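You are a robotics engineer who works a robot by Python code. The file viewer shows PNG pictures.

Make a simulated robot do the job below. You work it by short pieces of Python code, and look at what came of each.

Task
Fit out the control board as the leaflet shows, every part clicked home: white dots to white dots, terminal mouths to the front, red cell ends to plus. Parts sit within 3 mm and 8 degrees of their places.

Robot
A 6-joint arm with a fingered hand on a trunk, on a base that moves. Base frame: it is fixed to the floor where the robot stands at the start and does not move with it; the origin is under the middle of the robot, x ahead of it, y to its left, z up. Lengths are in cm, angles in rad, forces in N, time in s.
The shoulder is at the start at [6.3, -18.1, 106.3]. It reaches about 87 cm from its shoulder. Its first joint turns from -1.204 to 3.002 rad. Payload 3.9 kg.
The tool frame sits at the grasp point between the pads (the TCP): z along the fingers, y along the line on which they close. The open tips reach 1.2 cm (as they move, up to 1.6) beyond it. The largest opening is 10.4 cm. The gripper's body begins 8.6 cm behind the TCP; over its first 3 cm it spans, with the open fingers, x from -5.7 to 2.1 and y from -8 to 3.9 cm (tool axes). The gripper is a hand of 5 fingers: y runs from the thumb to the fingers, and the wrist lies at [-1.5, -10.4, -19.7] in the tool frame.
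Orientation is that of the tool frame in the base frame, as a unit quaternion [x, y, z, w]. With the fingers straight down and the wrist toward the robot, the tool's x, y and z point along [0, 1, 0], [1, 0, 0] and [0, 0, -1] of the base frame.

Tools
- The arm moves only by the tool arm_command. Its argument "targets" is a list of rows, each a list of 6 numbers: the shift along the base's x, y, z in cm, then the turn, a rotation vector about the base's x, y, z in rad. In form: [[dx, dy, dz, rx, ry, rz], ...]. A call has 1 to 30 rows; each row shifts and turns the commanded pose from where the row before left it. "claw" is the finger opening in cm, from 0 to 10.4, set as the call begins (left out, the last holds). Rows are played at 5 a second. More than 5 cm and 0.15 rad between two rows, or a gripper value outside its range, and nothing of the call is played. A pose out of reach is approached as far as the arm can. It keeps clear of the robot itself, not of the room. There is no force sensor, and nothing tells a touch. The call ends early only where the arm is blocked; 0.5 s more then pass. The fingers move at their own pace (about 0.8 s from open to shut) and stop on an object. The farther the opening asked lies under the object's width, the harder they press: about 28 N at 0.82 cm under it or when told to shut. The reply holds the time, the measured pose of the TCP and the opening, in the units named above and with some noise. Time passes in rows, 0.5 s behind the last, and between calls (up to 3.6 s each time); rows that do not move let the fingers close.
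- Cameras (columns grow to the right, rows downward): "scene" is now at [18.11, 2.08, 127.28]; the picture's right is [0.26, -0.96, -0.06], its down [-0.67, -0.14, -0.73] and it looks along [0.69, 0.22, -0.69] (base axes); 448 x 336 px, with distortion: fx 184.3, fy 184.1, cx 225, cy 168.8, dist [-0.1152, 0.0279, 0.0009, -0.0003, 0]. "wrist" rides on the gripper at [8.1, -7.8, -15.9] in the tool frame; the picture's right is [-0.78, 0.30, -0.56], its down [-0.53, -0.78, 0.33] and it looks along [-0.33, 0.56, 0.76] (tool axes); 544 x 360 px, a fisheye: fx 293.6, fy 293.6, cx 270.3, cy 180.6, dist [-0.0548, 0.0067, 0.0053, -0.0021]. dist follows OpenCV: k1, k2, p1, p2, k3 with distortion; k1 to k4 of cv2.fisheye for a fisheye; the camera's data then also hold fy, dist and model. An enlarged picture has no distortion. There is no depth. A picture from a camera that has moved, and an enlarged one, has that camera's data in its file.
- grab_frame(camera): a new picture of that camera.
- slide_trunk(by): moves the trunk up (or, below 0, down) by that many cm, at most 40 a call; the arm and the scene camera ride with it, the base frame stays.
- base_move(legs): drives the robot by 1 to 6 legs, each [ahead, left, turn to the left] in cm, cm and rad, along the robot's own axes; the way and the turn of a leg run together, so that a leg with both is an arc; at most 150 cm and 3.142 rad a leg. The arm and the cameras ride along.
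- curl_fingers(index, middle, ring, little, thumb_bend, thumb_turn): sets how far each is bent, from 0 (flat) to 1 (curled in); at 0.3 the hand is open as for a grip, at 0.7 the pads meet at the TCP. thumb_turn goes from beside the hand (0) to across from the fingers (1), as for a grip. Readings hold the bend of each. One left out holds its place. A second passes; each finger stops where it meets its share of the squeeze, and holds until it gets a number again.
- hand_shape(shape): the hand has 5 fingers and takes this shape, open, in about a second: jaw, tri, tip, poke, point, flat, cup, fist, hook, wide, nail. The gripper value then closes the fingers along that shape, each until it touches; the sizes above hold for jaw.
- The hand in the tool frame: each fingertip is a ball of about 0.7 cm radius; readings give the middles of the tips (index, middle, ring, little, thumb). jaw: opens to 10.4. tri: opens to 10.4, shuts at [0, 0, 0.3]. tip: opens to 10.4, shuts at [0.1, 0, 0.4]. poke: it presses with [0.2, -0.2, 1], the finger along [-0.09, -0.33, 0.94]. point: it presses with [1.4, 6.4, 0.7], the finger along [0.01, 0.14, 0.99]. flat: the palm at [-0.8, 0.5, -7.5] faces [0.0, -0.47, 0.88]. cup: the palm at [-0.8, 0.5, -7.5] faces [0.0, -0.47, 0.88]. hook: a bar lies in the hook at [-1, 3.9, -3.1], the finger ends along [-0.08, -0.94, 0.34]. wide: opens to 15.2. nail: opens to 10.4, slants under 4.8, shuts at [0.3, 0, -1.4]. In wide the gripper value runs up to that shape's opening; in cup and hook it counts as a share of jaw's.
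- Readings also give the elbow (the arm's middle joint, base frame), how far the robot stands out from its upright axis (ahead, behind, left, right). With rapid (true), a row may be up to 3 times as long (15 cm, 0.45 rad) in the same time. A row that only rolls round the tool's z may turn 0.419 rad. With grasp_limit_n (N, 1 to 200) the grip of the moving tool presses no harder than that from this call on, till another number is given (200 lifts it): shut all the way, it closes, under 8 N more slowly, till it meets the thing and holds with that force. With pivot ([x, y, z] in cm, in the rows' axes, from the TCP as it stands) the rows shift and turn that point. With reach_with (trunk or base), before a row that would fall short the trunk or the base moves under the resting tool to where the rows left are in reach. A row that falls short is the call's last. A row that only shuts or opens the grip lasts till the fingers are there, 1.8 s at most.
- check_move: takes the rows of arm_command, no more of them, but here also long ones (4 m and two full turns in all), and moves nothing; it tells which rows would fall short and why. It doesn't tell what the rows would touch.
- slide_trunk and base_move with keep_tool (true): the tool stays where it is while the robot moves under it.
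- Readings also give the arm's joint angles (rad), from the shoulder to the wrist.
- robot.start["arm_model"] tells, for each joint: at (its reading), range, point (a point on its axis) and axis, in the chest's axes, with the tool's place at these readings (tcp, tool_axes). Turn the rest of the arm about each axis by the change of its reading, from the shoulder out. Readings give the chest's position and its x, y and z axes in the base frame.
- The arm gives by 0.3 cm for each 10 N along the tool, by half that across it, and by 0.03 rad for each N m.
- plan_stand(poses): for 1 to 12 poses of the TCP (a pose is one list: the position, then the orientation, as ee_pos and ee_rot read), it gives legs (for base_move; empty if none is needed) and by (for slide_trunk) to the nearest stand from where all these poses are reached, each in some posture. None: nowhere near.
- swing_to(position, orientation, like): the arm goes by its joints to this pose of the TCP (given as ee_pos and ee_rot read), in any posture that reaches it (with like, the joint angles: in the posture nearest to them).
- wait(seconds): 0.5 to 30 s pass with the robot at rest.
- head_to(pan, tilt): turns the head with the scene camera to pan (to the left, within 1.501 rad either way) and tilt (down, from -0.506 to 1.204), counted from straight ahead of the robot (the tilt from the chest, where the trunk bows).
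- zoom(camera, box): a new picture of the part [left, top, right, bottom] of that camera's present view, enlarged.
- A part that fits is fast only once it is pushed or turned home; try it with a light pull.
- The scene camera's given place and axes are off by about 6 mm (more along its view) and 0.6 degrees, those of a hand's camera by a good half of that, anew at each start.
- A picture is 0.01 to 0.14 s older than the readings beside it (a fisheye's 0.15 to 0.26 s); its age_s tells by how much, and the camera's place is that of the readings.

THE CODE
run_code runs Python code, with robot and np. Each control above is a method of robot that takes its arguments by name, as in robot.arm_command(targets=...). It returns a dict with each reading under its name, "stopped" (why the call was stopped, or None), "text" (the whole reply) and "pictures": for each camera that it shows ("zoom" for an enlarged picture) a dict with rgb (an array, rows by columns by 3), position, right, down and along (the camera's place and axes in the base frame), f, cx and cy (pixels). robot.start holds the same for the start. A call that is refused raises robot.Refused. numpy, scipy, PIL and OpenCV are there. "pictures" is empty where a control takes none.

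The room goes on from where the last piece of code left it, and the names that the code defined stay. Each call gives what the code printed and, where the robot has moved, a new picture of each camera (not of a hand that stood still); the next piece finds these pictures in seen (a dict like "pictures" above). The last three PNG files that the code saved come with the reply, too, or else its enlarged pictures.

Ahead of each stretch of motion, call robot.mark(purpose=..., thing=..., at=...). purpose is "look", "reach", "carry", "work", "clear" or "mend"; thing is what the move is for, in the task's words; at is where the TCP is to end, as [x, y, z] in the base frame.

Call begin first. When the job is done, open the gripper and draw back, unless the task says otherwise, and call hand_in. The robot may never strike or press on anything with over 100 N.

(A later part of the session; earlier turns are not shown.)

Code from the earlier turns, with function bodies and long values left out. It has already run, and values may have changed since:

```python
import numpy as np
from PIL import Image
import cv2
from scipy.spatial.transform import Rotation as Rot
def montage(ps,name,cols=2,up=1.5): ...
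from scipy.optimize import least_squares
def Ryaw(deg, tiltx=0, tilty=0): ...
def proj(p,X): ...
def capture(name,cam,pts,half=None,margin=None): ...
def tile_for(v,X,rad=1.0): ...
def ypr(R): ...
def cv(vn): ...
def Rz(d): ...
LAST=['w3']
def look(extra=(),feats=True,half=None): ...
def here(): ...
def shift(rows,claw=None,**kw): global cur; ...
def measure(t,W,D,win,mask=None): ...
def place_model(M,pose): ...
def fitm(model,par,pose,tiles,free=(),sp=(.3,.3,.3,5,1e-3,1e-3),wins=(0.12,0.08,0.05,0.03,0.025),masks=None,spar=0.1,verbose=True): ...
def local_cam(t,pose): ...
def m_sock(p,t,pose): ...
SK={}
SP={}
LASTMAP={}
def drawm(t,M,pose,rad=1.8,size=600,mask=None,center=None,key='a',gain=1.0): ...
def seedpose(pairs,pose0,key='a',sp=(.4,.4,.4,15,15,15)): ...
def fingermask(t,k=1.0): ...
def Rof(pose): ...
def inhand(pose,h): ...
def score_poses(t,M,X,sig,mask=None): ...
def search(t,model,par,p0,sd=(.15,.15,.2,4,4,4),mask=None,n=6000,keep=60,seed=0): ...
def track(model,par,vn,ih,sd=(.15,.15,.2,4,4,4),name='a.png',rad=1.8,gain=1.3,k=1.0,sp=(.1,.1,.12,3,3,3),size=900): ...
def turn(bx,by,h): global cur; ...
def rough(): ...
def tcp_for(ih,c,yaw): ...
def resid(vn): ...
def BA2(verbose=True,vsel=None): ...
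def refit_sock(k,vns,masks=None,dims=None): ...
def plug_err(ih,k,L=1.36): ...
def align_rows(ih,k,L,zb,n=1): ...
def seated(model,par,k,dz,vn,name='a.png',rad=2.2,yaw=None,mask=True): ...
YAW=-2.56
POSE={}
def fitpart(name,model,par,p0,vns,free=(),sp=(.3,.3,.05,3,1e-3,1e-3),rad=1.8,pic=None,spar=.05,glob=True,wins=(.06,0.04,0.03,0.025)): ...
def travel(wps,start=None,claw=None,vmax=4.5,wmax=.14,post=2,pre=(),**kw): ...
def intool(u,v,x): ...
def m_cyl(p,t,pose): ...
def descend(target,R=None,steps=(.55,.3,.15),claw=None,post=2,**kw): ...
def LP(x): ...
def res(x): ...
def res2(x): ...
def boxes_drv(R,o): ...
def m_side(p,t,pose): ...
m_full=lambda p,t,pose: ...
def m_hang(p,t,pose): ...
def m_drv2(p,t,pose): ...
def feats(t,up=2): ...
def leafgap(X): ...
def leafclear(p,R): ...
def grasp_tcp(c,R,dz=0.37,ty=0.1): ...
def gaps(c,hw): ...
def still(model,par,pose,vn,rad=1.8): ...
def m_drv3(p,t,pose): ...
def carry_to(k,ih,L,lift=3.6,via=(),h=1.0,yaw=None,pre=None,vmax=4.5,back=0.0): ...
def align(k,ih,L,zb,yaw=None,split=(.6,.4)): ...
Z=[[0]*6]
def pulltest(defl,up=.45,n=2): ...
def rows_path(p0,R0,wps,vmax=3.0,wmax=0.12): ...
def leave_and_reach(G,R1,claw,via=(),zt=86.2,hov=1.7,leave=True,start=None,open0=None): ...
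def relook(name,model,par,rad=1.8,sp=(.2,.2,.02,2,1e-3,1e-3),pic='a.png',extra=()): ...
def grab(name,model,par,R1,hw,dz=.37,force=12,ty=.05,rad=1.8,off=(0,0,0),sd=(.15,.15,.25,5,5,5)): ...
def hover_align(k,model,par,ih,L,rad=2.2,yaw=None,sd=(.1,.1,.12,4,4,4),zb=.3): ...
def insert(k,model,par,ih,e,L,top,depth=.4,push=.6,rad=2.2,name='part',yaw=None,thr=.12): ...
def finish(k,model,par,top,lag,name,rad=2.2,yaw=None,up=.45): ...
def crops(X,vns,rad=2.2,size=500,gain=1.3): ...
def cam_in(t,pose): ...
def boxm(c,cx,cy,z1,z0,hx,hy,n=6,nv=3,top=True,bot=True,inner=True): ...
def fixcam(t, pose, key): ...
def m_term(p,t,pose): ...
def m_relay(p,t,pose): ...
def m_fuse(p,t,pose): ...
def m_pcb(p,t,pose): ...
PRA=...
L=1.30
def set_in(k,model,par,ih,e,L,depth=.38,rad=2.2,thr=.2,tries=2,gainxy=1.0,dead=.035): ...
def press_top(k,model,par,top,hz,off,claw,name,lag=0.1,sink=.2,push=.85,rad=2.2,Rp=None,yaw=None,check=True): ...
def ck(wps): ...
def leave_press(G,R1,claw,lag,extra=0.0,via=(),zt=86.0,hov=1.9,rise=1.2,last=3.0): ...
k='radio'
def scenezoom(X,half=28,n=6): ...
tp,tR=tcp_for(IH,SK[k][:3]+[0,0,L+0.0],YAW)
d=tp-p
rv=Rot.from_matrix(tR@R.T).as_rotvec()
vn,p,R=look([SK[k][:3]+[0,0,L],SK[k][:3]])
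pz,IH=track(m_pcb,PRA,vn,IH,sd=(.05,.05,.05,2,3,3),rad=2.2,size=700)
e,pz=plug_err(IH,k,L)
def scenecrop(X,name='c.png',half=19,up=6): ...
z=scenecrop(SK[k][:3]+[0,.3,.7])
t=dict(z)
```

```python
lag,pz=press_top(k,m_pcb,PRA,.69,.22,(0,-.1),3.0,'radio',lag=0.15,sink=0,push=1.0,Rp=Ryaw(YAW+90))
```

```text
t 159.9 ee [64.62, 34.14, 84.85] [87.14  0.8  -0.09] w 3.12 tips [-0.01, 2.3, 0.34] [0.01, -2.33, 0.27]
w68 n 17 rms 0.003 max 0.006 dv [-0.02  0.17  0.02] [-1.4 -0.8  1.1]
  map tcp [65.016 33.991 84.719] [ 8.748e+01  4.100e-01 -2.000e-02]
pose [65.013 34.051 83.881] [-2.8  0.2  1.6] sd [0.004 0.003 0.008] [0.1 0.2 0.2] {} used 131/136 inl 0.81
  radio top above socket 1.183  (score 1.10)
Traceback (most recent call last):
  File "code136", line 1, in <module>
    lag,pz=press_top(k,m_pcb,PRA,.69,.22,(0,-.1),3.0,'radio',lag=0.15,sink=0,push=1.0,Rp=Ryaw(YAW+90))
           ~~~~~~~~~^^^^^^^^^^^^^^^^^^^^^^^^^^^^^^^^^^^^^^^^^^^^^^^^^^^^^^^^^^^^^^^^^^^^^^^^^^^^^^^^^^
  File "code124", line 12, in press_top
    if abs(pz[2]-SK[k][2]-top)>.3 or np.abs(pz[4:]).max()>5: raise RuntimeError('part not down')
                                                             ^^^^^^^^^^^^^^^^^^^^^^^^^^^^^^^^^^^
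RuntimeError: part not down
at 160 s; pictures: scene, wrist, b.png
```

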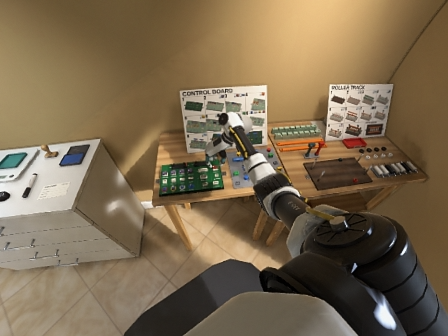

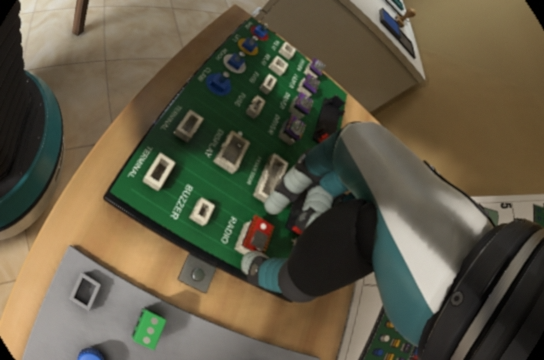

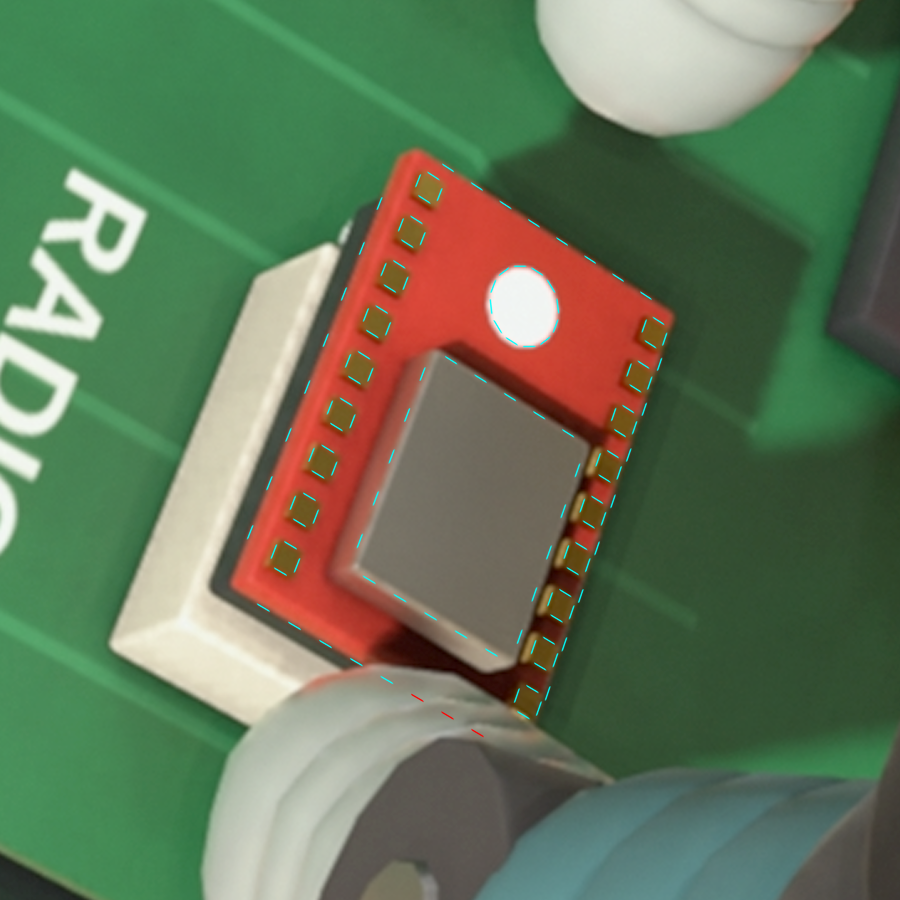

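```python
vn=LAST[0]
pz,_=track(m_pcb,PRA,vn,inhand(np.array([65.013,34.051,83.881,-2.8,.2,1.6]),here()),sd=(.05,.05,.08,1,1,1),rad=2.2,name=None);print(pz[:3]-SK[k][:3])
capture(vn,'wrist',[SK[j][:3] for j in('buzzer','T2','disp','proc')],half=25,margin=1.2)
ims=crops(SK['radio'][:3],['w63','w27','w15'],1.4,gain=1.0)+crops(SK['buzzer'][:3],[vn],1.2,gain=1.0)+crops(SK['T2'][:3],[vn],1.4,gain=1.0)+crops(SK['disp'][:3],[vn],1.8,gain=1.0)
montage(ims,'a.png',3,1)
z=scenecrop(SK[k][:3]+[0,.3,.7])
```

```text
search [65.01 34.05 83.89 -2.83 -0.11  1.63] 1.125
pose [65.019 34.053 83.873] [-2.8  0.2  1.6] sd [0.015 0.013 0.03 ] [0.1 0.2 0.2] {} used 131/136 inl 0.84
  in hand [-0.006  0.062  0.846] moved [-0.006  0.002  0.008] [-0.  0.  0.]
[ 0.020319   -0.01440475  1.17470956]
at 160 s; pictures: a.png, c.png
```

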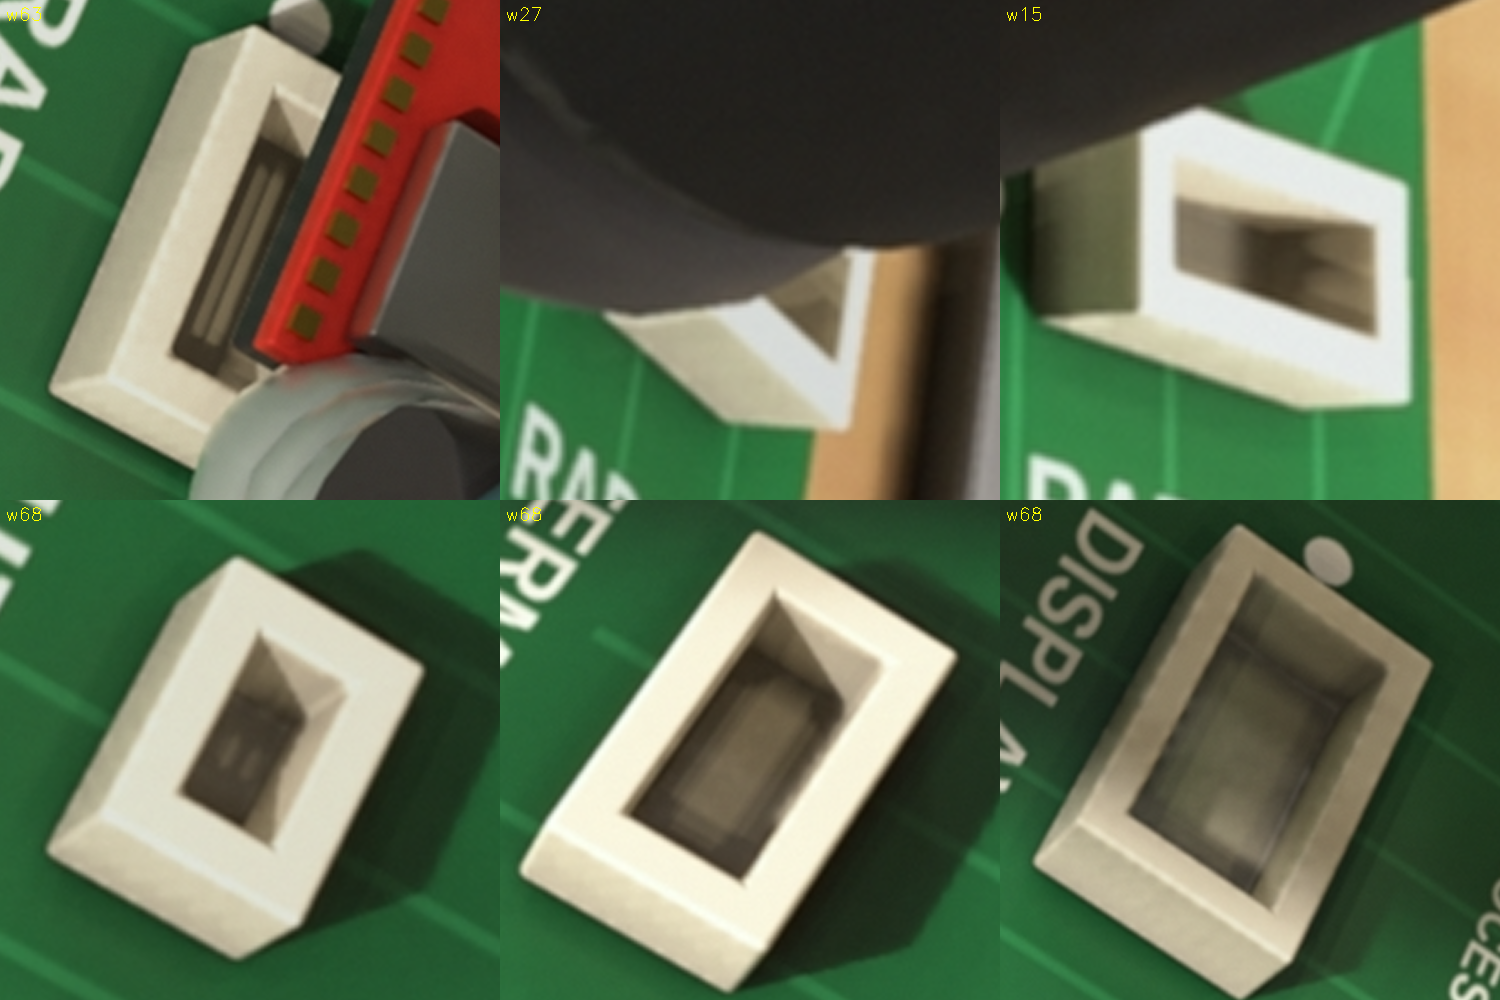

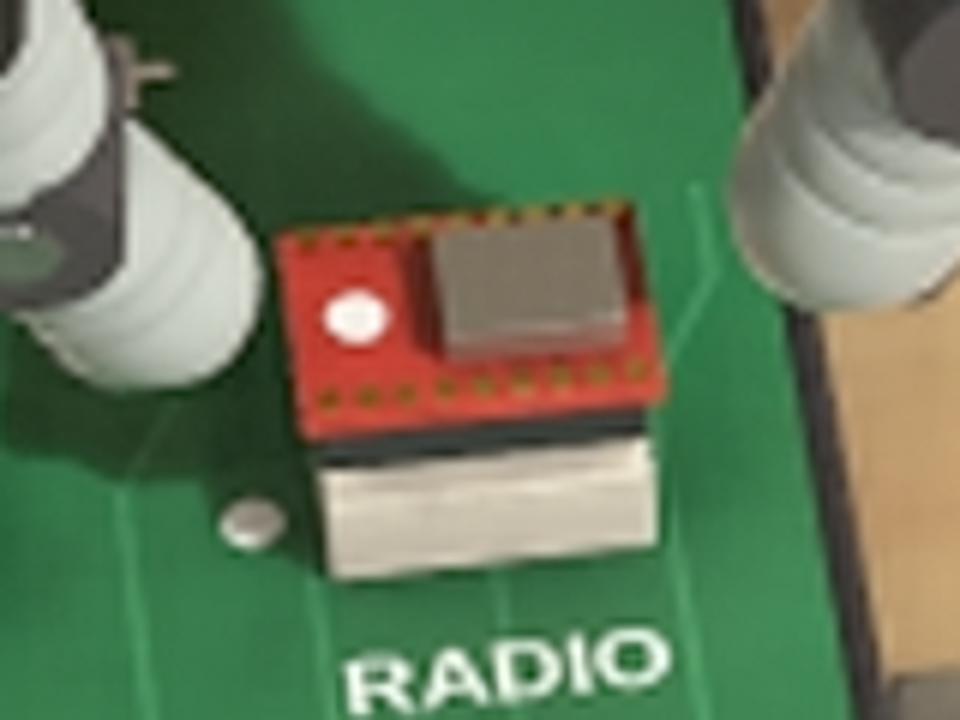

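```python
p,R=here()
robot.mark(purpose='work',thing='radio',at=[65.02,33.95,84.2])
shift([[0,0,.7]])
shift([[0,0,.05],[0,0,-.15],[0,0,-.4],[0,0,-.4],[0,0,-.4],[0,0,-.3]]+Z*2,claw=0);zc=p[2]+.75-1.65
vn,p,R=look([SK[k][:3]+[0,0,.7]]);lag=p[2]-zc;print('lag',lag);pz=seated(m_pcb,PRA,k,.8,vn)
z=scenecrop(SK[k][:3]+[0,.3,.7])
```

```text
t 160.5 ee [64.66, 34.11, 85.63] [87.25  0.69 -0.1 ] w 3.12 tips [-0.01, 2.3, 0.34] [0.01, -2.33, 0.27]
t 163.6 ee [64.67, 34.2, 84.49] [8.736e+01 6.900e-01 2.000e-02] w 0.0 tips [0.18, 0.27, 0.26] [-0.14, -0.74, 0.29]
w69 n 16 rms 0.003 max 0.008 dv [ 0.03  0.22 -0.09] [-0.9 -2.5 -0.2]
  map tcp [64.833 33.936 84.47 ] [ 8.755e+01  3.000e-01 -4.000e-02]
lag 0.6514577787581999
pose [64.995 34.07  83.492] [-4.7  3.4 -4.1] sd [0.004 0.004 0.009] [0.2 0.4 0.5] {} used 48/136 inl 0.56
  radio top above socket 0.794  (score 0.32)
at 164 s; pictures: scene, wrist, a.png, c.png
```

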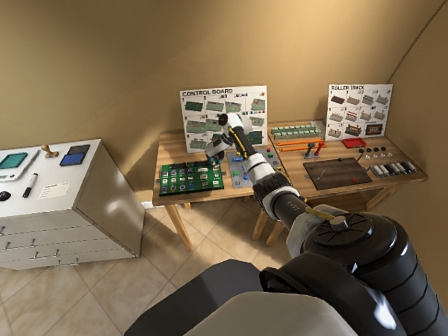

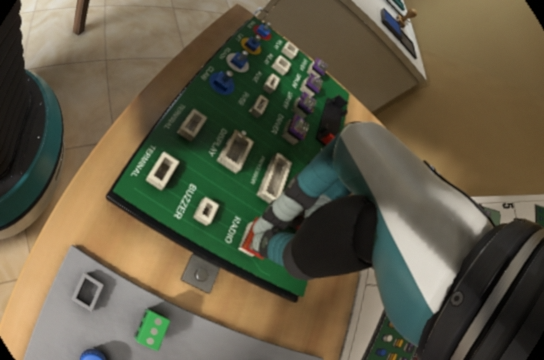

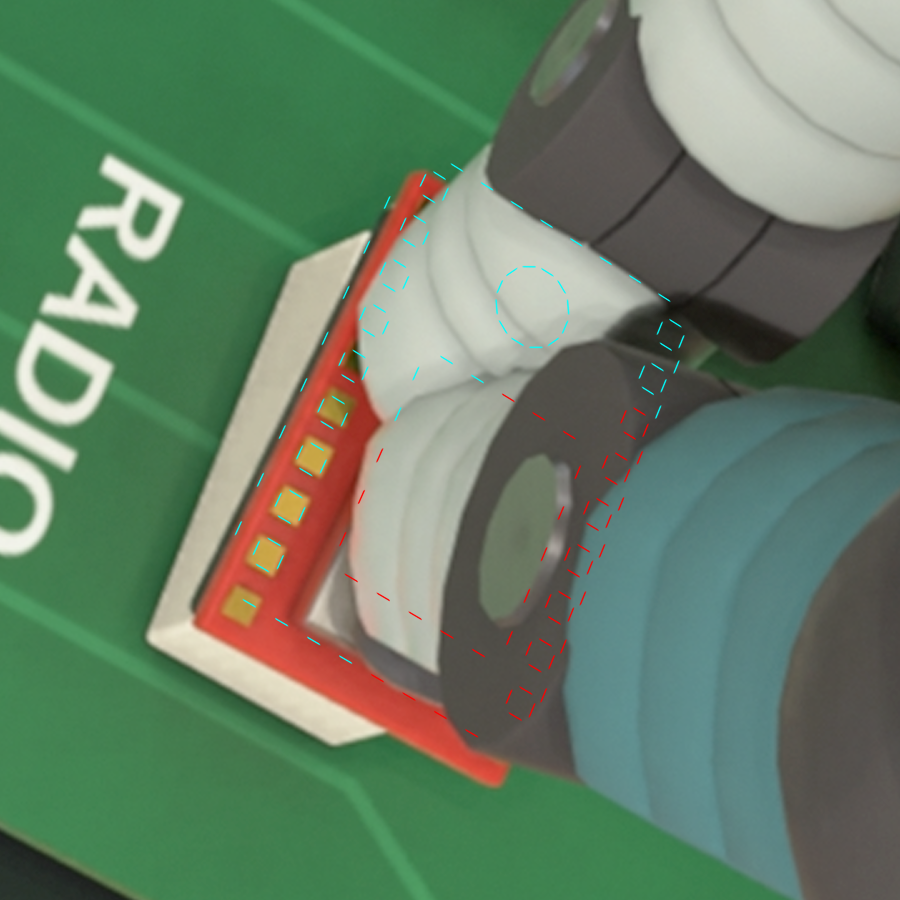

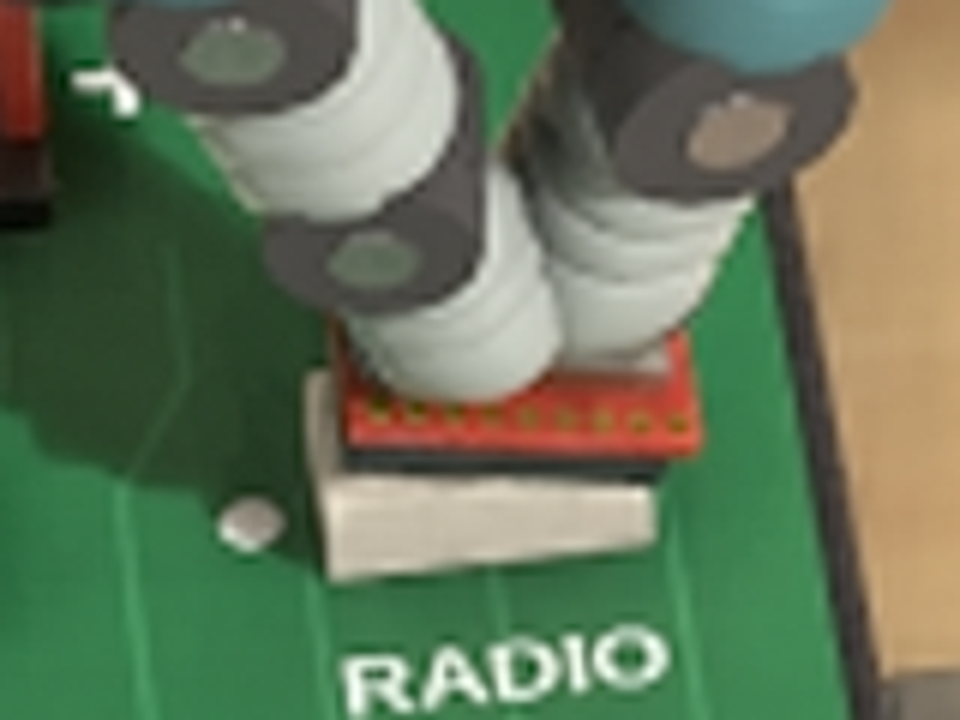

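```python
vn=LAST[0];t=tile_for(cv(vn),SK[k][:3]+[0,0,1],2.2)
def maskpoly(t,polys,A):
    Ai=cv2.invertAffineTransform(A);P=[(np.array(q,float)@Ai[:,:2].T+Ai[:,2]).astype(np.float32) for q in polys]
    return lambda uv:np.array([any(cv2.pointPolygonTest(q,(float(a),float(b)),False)>=0 for q in P) for a,b in np.atleast_2d(uv)])
t0,A=LASTMAP['a']
mk0=maskpoly(t,[[(440,170),(380,230),(350,310),(365,420),(340,540),(330,620),(420,710),(480,760),(900,900),(900,0),(520,0)]],A)
p0=seedpose([((-.73,-1.02,.057),(241,606)),((-.73,-.766,.057),(265,556)),((-.73,-.512,.057),(290,506)),((-.73,-.258,.057),(314,457)),((-.848,-1.194,0),(203,622)),((.848,-1.194,0),(505,782)),((-.848,1.194,0),(422,172))],np.array([65,33.8,83.7,-2.6,8,0]))
pz,_=fitm(m_pcb,PRA,p0,[t],sp=(.1,.1,.1,3,3,3),wins=(.04,.03,.025),masks=[mk0])
Image.fromarray(drawm(t,m_pcb(PRA,t,pz),pz,2.2,900,mask=mk0,gain=1.2)).save('a.png')
Rp=Rof(pz)
for sx in(-1,1):
    for sy in(-1,1): print(sx,sy,(Rz(-YAW)@(pz[:3]+Rp@[sx*.25,sy*.745,-1.3]-SK[k][:3])).round(2),(Rz(-YAW)@(pz[:3]+Rp@[sx*.6,sy*1.1,-.69]-SK[k][:3])).round(2))
```

```text
seed [65.02 33.91 83.48 -1.81 17.03 -7.65] rms px 1.6
pose [64.966 33.867 83.537] [-2.  14.9 -4.3] sd [0.026 0.023 0.062] [0.3 0.8 1.1] {} used 41/136 inl 0.93
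-1 -1 [-0.18 -0.58 -0.62] [-0.56 -1.09 -0.15]
-1 1 [-0.2   0.85 -0.24] [-0.6   1.04  0.42]
1 -1 [ 0.32 -0.58 -0.59] [ 0.64 -1.08 -0.07]
1 1 [ 0.29  0.86 -0.2 ] [0.6  1.04 0.5 ]
at 164 s; pictures: a.png
```

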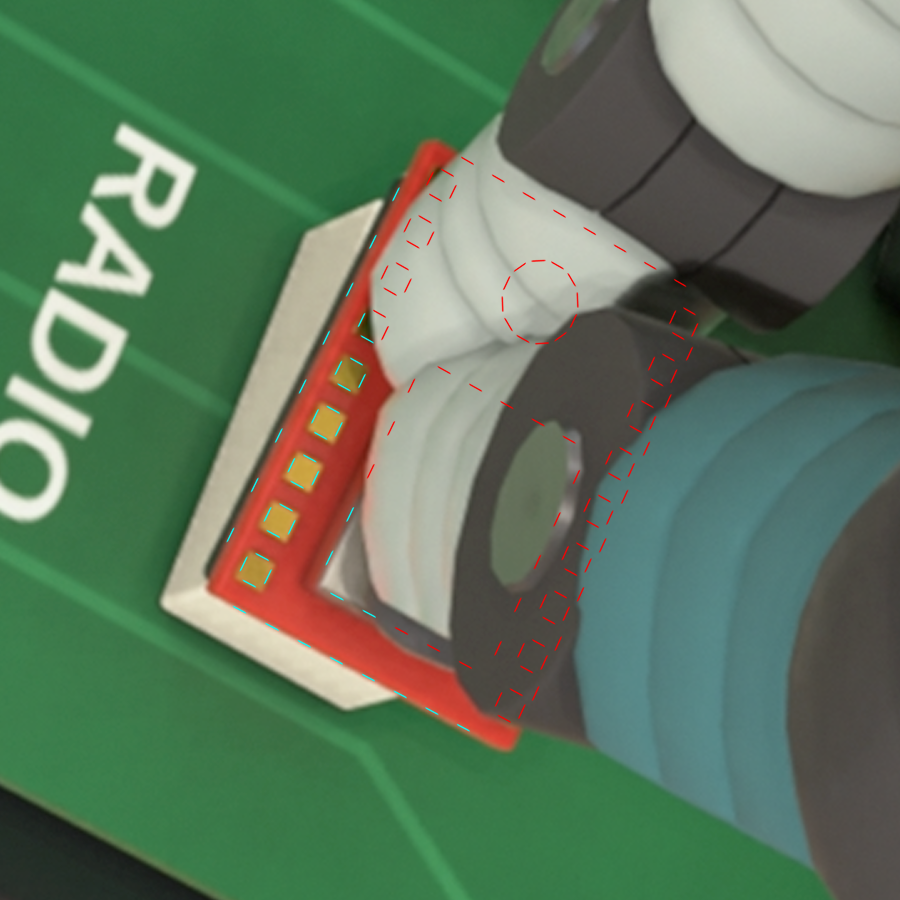

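```python
def rotcam(t,w):
    Rw=Rot.from_rotvec(w).as_matrix();d=dict(t);d.update(right=Rw@t['right'],down=Rw@t['down'],along=Rw@t['along']);return d
def m_sock_out(p,t,pose):
    c=local_cam(t,pose);return boxm(c,0,0,0,-p['h'],p['hx'],p['hy'],n=6,nv=3,top=False,inner=False)
def regscene(z,ks,outer=(),w0=None,pic=None):
    t=dict(z);t['rgb']=np.clip(z['rgb'],0,255).astype(np.uint8)
    Ws=[place_model(m_sock(SP[j],t,SK[j]),SK[j]) for j in ks]+[place_model(m_sock_out(SP[j],t,SK[j]),SK[j]) for j in outer]
    W=np.vstack([a for a,b in Ws]);D=np.vstack([b for a,b in Ws])
    if w0 is None:
        best=None;M=np.c_[W,D]
        g=np.arange(-1.2,1.21,.04);X=np.array([np.r_[a*t['right']+b*t['down'],0,0,0] for a in g for b in g])
        sc=score_poses(t,M,X,1.0,None);sft=X[sc.argmax(),:3];v=W.mean(0)-t['position']
        w0=np.cross(v+sft,v)/np.dot(v,v)
    w=np.array(w0)
    for win in(.15,.1,.08):
        tt=rotcam(t,w);m=measure(tt,W,D,win,None)
        s=least_squares(lambda x:np.r_[((proj(rotcam(t,x),W)-m[0])*m[1]).sum(1)*m[2]/.4,(x-w0)/.01],w,loss='cauchy',x_scale=1e-3);w=s.x
    r=s.fun[:-3][m[2]>0];print('scene reg',(w*1e3).round(2),'n',len(r),'inl %.2f'%(np.abs(r)<1.5).mean())
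    tt=rotcam(t,w)
    if pic:Image.fromarray(drawm(tt,np.c_[W-W.mean(0),D],np.r_[W.mean(0),0,0,0],5.5,1000)).save(pic)
    return tt,w
ts,WS=regscene(z,['proc','buzzer','disp'],['radio'],pic='b.png')
Image.fromarray(drawm(ts,m_pcb(PRA,ts,pz),pz,2.2,900)).save('c.png')
```

```text
scene reg [  2.9   -7.15 -11.81] n 167 inl 0.89
at 164 s; pictures: b.png, c.png
```

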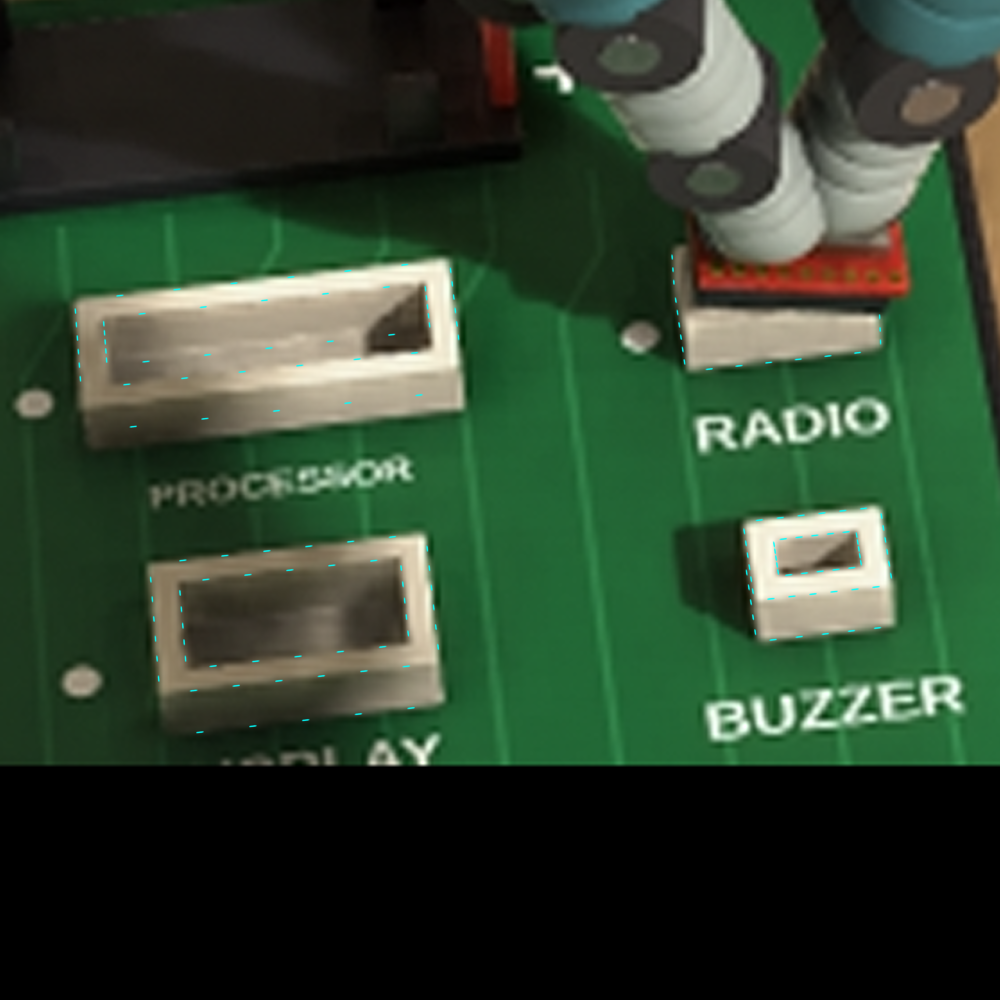

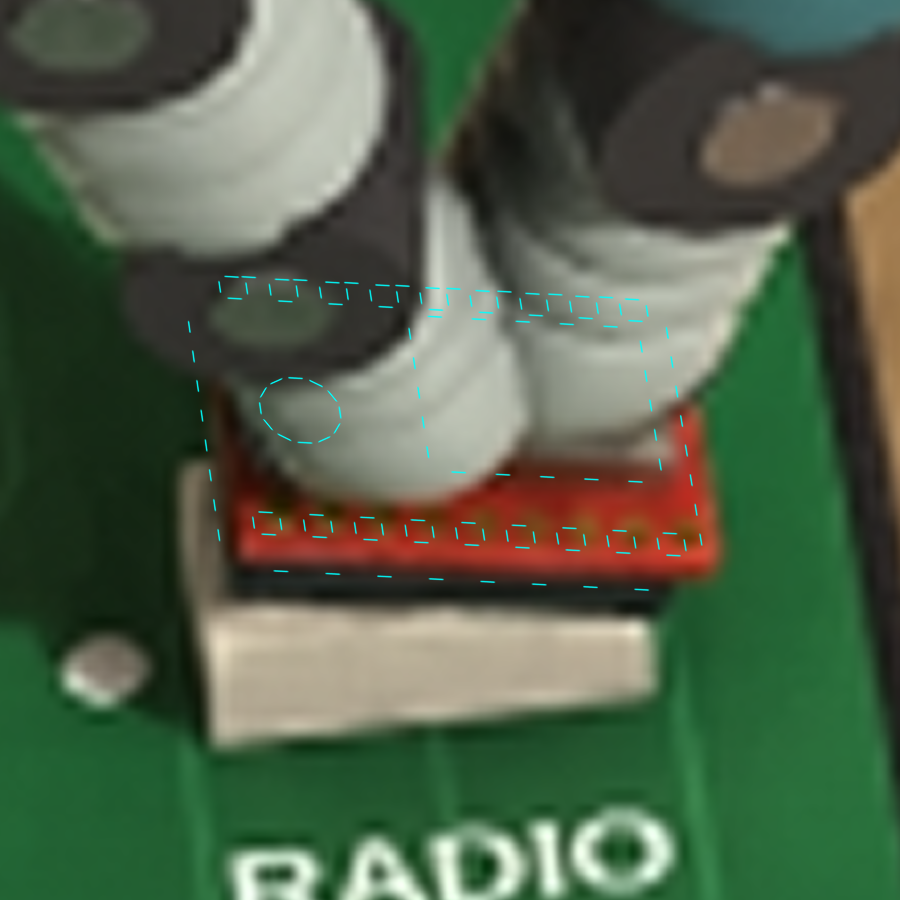

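```python
_,A=LASTMAP['a']
mks=maskpoly(ts,[[(225,380),(250,450),(330,505),(430,510),(520,450),(640,440),(690,400),(690,200),(150,200),(150,380)]],A)
d=pz[:3]-t['position'];d/=np.linalg.norm(d);p0=pz.copy();p0[:3]-=0.15*d
pz2,_=fitm(m_pcb,PRA,p0,[t,ts],sp=(.1,.1,.1,3,3,3),wins=(.08,.06,.05),masks=[mk0,mks])
montage([drawm(t,m_pcb(PRA,t,pz2),pz2,2.2,700,mask=mk0,gain=1.2),drawm(ts,m_pcb(PRA,ts,pz2),pz2,2.2,700,mask=mks,gain=1.3)],'a.png',2,1)
Rp=Rof(pz2)
for sx in(-1,1):
    for sy in(-1,1): print(sx,sy,(Rz(-YAW)@(pz2[:3]+Rp@[sx*.25,sy*.745,-1.3]-SK[k][:3])).round(2),(Rz(-YAW)@(pz2[:3]+Rp@[sx*.6,sy*1.1,-.69]-SK[k][:3])).round(2))
```

```text
pose [64.875 33.819 83.644] [-1.  14.3  0.6] sd [0.005 0.005 0.015] [0.3 0.5 1.2] {} used 101/272 inl 0.75
-1 -1 [-0.37 -0.66 -0.49] [-0.7  -1.17  0.01]
-1 1 [-0.41  0.78 -0.13] [-0.75  0.97  0.56]
1 -1 [ 0.13 -0.65 -0.5 ] [ 0.5  -1.13 -0.  ]
1 1 [ 0.09  0.8  -0.13] [0.45 1.   0.54]
at 164 s; pictures: a.png
```

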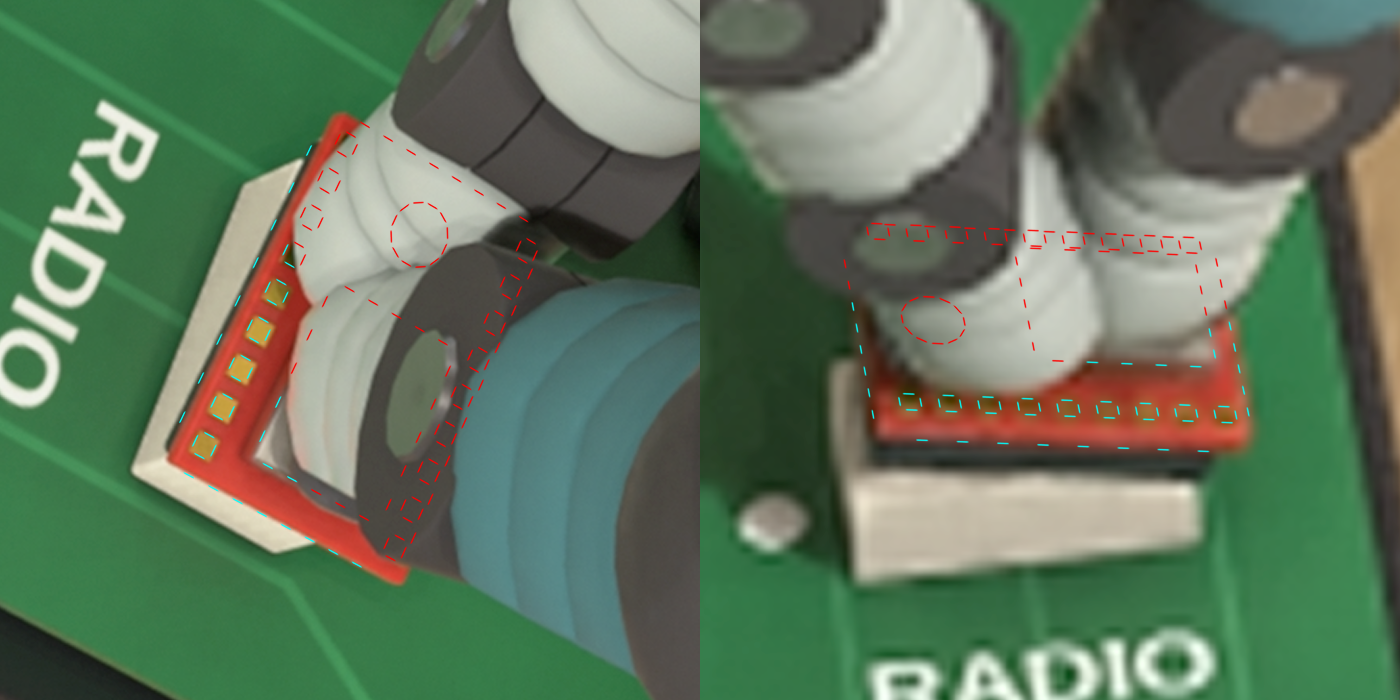

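```python
robot.mark(purpose='mend',thing='radio',at=[65.0,33.35,85.1])
shift([[0,0,.7],[0,0,.6]])
shift([[0.05,-.55,0.0]]+Z*2,claw=1.3)
def twoview(k,model,par,p0,rad=2.2,ks=('proc','buzzer','disp'),outer=None,sd=(.1,.1,.15,3,6,4),pic='a.png',smask=None):
    vn,p,R=look([p0[:3],SK[k][:3]]);t=tile_for(cv(vn),p0[:3],rad);mk=fingermask(t)
    p1,sc=search(t,model,par,p0,sd,mk);p1,_=fitm(model,par,p1,[t],sp=(.1,.1,.12,3,3,3),wins=(.04,.03,.025),masks=[mk])
    z=scenezoom(SK[k][:3]+[0,.3,.7],19,3);ts,w=regscene(z,list(ks),[k] if outer is None else outer);SCN.append((vn,ts))
    p2,_=fitm(model,par,p1,[t,ts],sp=(.1,.1,.12,3,3,3),wins=(.08,.05,.04),masks=[mk,smask])
    montage([drawm(t,model(par,t,p2),p2,rad,700,mask=mk,gain=1.2),drawm(ts,model(par,ts,p2),p2,rad,700,gain=1.3)],pic,2,1)
    print('  rel. socket',(Rz(-YAW)@(p2[:3]-SK[k][:3])).round(3),'score %.2f'%sc);return p2
SCN=[]
pz=twoview(k,m_pcb,PRA,pz2)
```

```text
t 164.5 ee [64.68, 34.18, 85.42] [87.37  0.69 -0.1 ] w 0.0 tips [0.17, 0.13, 0.39] [-0.31, -0.49, 0.3]
t 165.6 ee [64.72, 33.57, 85.28] [87.14  0.8  -0.09] w 1.16 tips [-0.05, 1.34, 0.48] [-0.02, -1.45, 0.29]
w70 n 17 rms 0.004 max 0.010 dv [-0.01  0.15 -0.08] [-1.2 -3.3 -1.7]
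  map tcp [65.04  33.387 85.185] [87.51  0.39 -0.15]
pose [64.941 33.813 83.642] [-2.4 13.5 -3.5] sd [0.017 0.017 0.037] [0.1 0.5 0.4] {} used 96/136 inl 0.81
scene reg [  2.15  -7.14 -10.9 ] n 168 inl 0.88
pose [64.924 33.794 83.683] [-2.6 12.7 -3.9] sd [0.003 0.003 0.006] [0.1 0.3 0.3] {} used 224/272 inl 0.83
  rel. socket [-0.062 -0.276  0.985] score 0.83
at 166 s; pictures: scene, wrist, a.png
```

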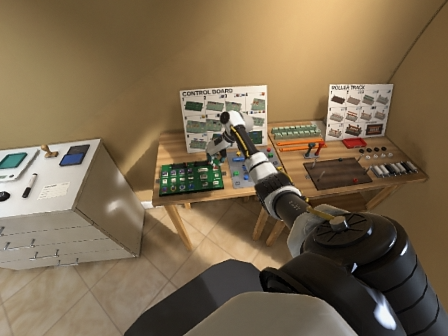

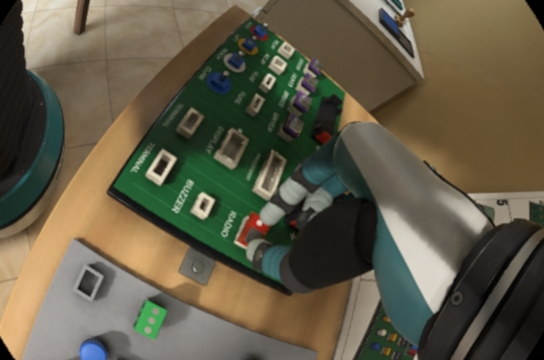

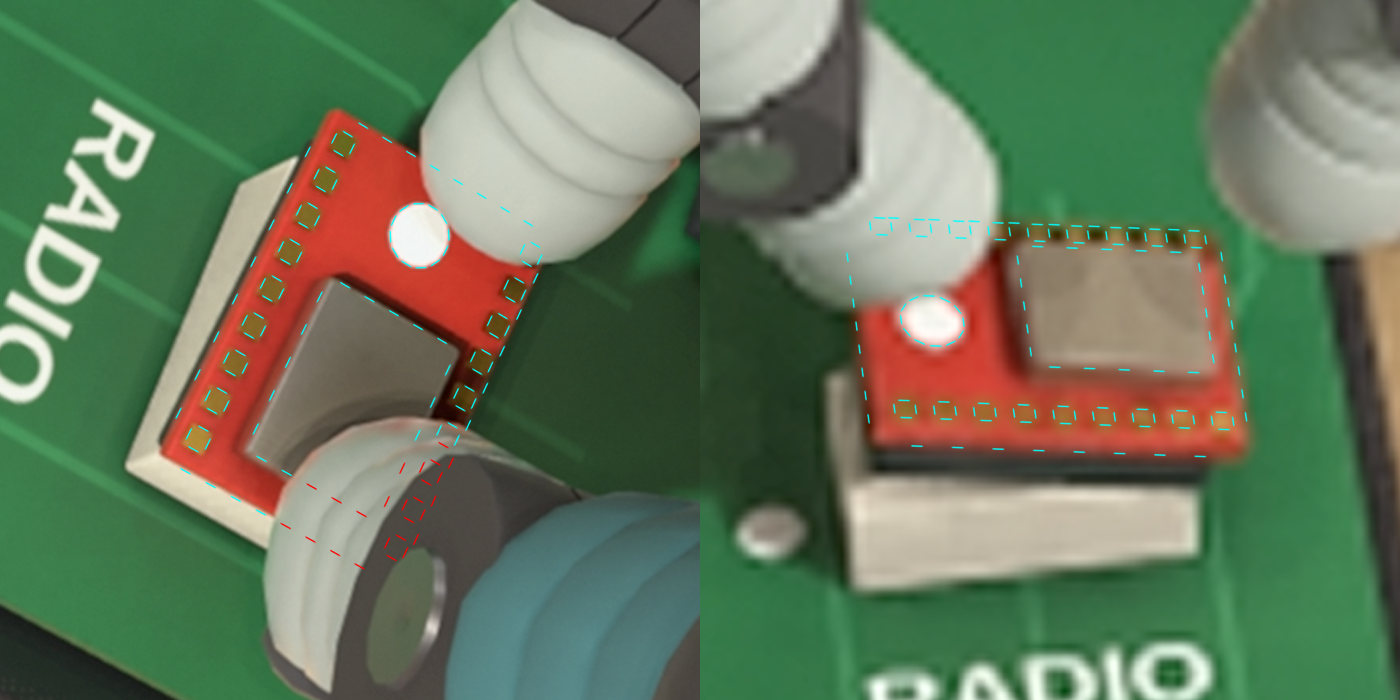

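```python
ims=[]
for v in ('w63','w64','w15','w3','w70','w68'):
    t=tile_for(cv(v),SK[k][:3],1.6)
    if t is not None:
        im=drawm(t,m_sock(SP[k],t,SK[k]),SK[k],1.5,600,center=SK[k][:3],gain=.8);cv2.putText(im,v,(5,20),0,.6,(255,255,0),1);ims.append(im)
montage(ims,'a.png',3,1)
print({j:(SK[j][:3].round(3),{a:round(float(b),3) for a,b in SP[j].items()}) for j in SK})
```

```text
{'radio': (array([64.998, 34.067, 82.698]), {'hx': 0.607, 'hy': 1.102, 'w': 0.304, 'h': 0.723}), 'S4': (array([65.498, 45.435, 82.694]), {'hx': 0.754, 'hy': 1.002, 'w': 0.304, 'h': 0.728}), 'S1': (array([66.015, 56.805, 82.677]), {'hx': 0.762, 'hy': 1.008, 'w': 0.316, 'h': 0.727}), 'S2': (array([65.838, 53.01 , 82.692]), {'hx': 0.756, 'hy': 1.005, 'w': 0.31, 'h': 0.733}), 'S3': (array([65.672, 49.227, 82.689]), {'hx': 0.757, 'hy': 1.004, 'w': 0.306, 'h': 0.729}), 'proc': (array([65.397, 39.744, 82.696]), {'hx': 0.656, 'hy': 2.098, 'w': 0.303, 'h': 0.73}), 'R1': (array([62.026, 56.985, 82.668]), {'hx': 0.8, 'hy': 0.903, 'w': 0.3, 'h': 0.727}), 'R2': (array([61.856, 53.199, 82.679]), {'hx': 0.801, 'hy': 0.903, 'w': 0.301, 'h': 0.735}), 'F1': (array([61.687, 49.409, 82.681]), {'hx': 0.481, 'hy': 1.023, 'w': 0.304, 'h': 0.731}), 'F2': (array([61.516, 45.616, 82.683]), {'hx': 0.486, 'hy': 1.025, 'w': 0.311, 'h': 0.723}), 'disp': (array([61.26 , 39.932, 82.687]), {'hx': 0.902, 'hy': 1.5, 'w': 0.302, 'h': 0.733}), 'buzzer': (array([61.008, 34.245, 82.692]), {'hx': 0.554, 'hy': 0.754, 'w': 0.301, 'h': 0.717}), 'T1': (array([57.257, 39.812, 82.679]), {'hx': 0.654, 'hy': 1.101, 'w': 0.306, 'h': 0.72}), 'T2': (array([57.054, 35.223, 82.677]), {'hx': 0.654, 'hy': 1.105, 'w': 0.308, 'h': 0.717})}
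at 166 s; pictures: a.png
```

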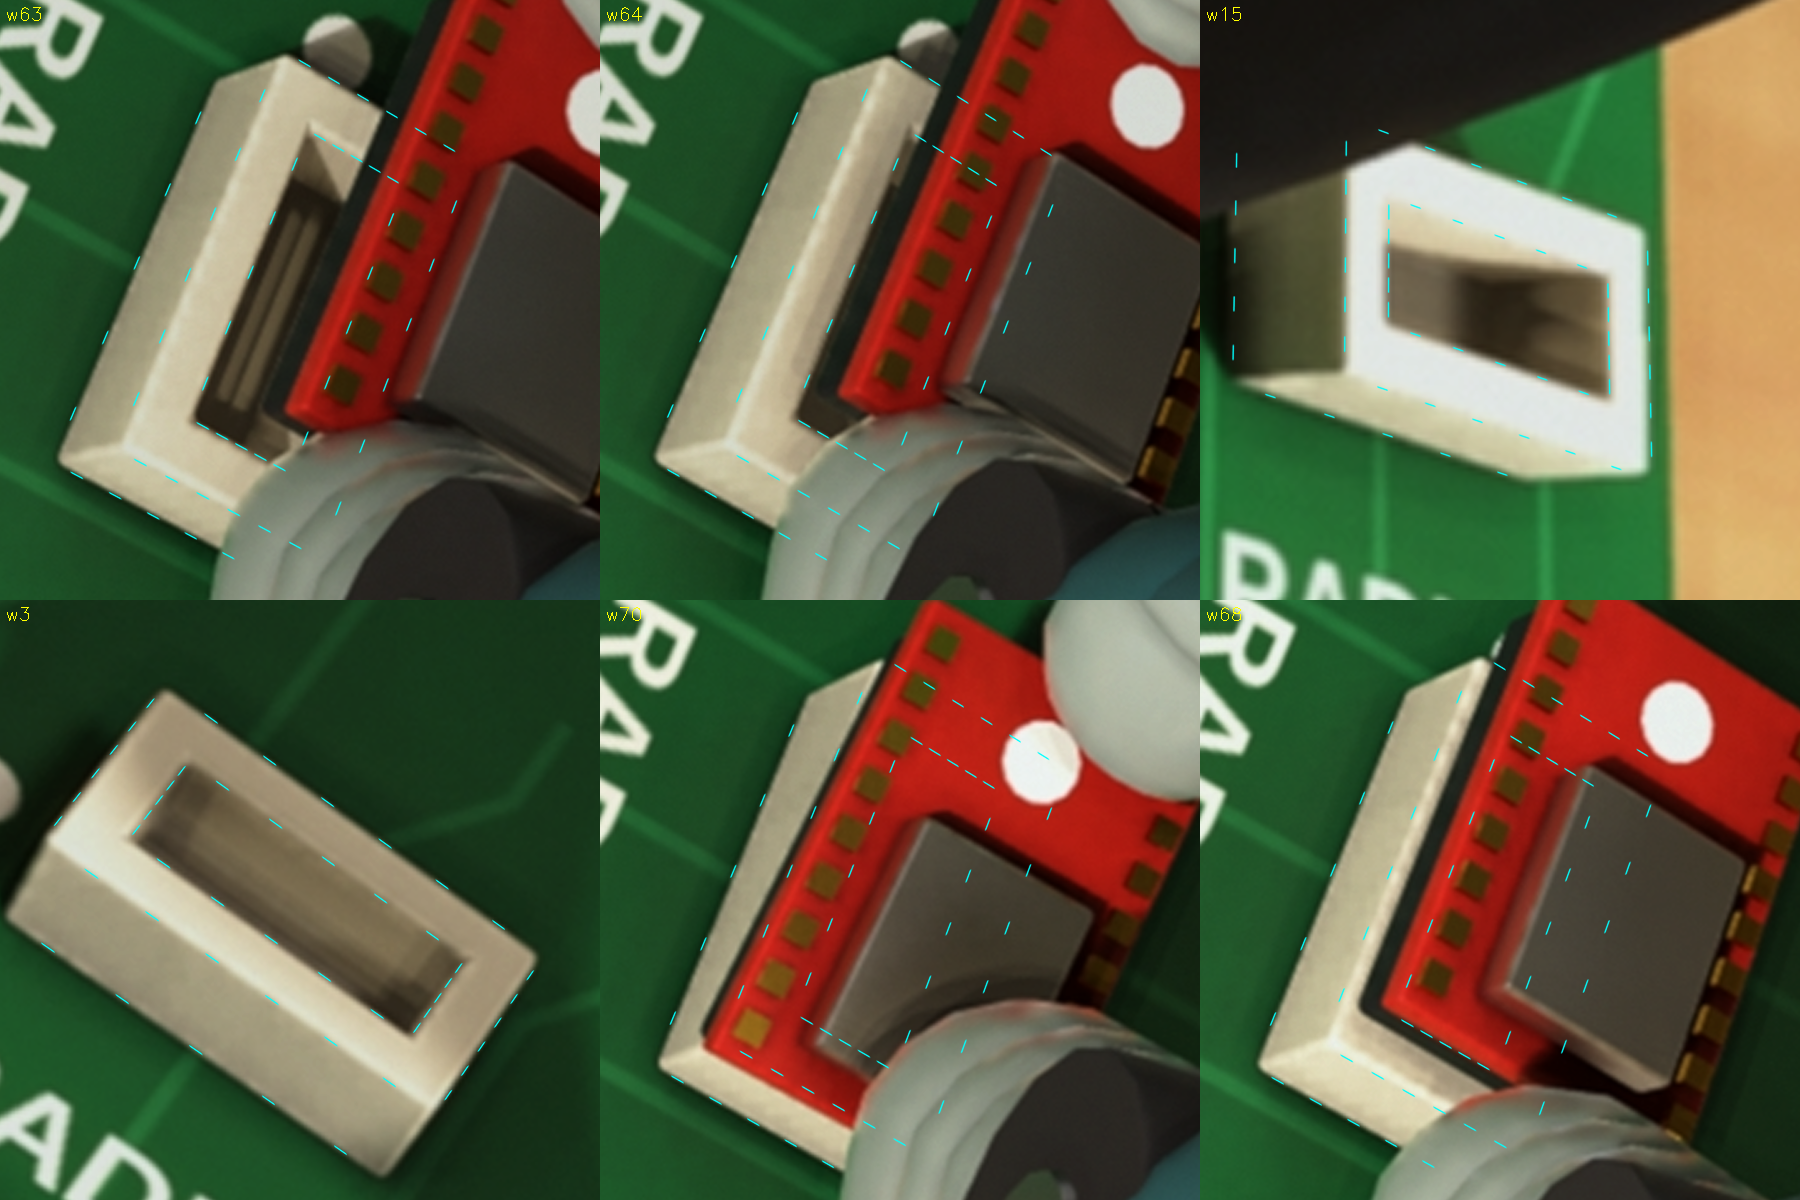

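```python
POSE['radio']=pz.copy();R1=Ryaw(YAW);G=grasp_tcp(pz,R1,.37,.05)
robot.mark(purpose='mend',thing='radio',at=G.tolist())
p,R=here()
travel([(p+[0,0.1,.5],Ryaw(80)),(G+[0,0,2.2],Ryaw(4)),(G+[0,0,1.6],R1)],claw=2.7,wmax=.149,grasp_limit_n=12)
vn,p,R=look([pz[:3]]);t=tile_for(cv(vn),pz[:3],2.2);mk=fingermask(t)
t70=tile_for(cv('w70'),pz[:3],2.2);ts=SCN[-1][1]
pz3,_=fitm(m_pcb,PRA,pz,[t,t70,ts],sp=(.1,.1,.12,3,3,3),wins=(.08,.05,.04,.03),masks=[mk,fingermask(t70),None]);print((Rz(-YAW)@(pz3[:3]-SK[k][:3])).round(3))
Image.fromarray(drawm(t,m_pcb(PRA,t,pz3),pz3,2.0,1000,center=pz3[:3]-[0,0,.6],mask=mk,gain=1.4)).save('a.png')
```

```text
t 168.3 ee [64.83, 34.11, 85.21] [-2.92  0.07  0.57] w 2.9 tips [0.03, 1.95, 0.38] [0.01, -2.07, 0.25]
  q [ 0.35  0.16  0.    1.56 -0.12 -1.31  0.46]
w71 n 19 rms 0.007 max 0.024 dv [-0.06  0.04  0.15] [ 0.4 -3.7 -1.3]
  map tcp [64.828 33.791 85.08 ] [-2.49 -0.09  0.04]
pose [64.923 33.797 83.674] [-2.4 13.2 -3.6] sd [0.002 0.001 0.002] [0.1 0.2 0.2] {} used 347/408 inl 0.78
[-0.063 -0.273  0.977]
at 168 s; pictures: scene, wrist, a.png
```

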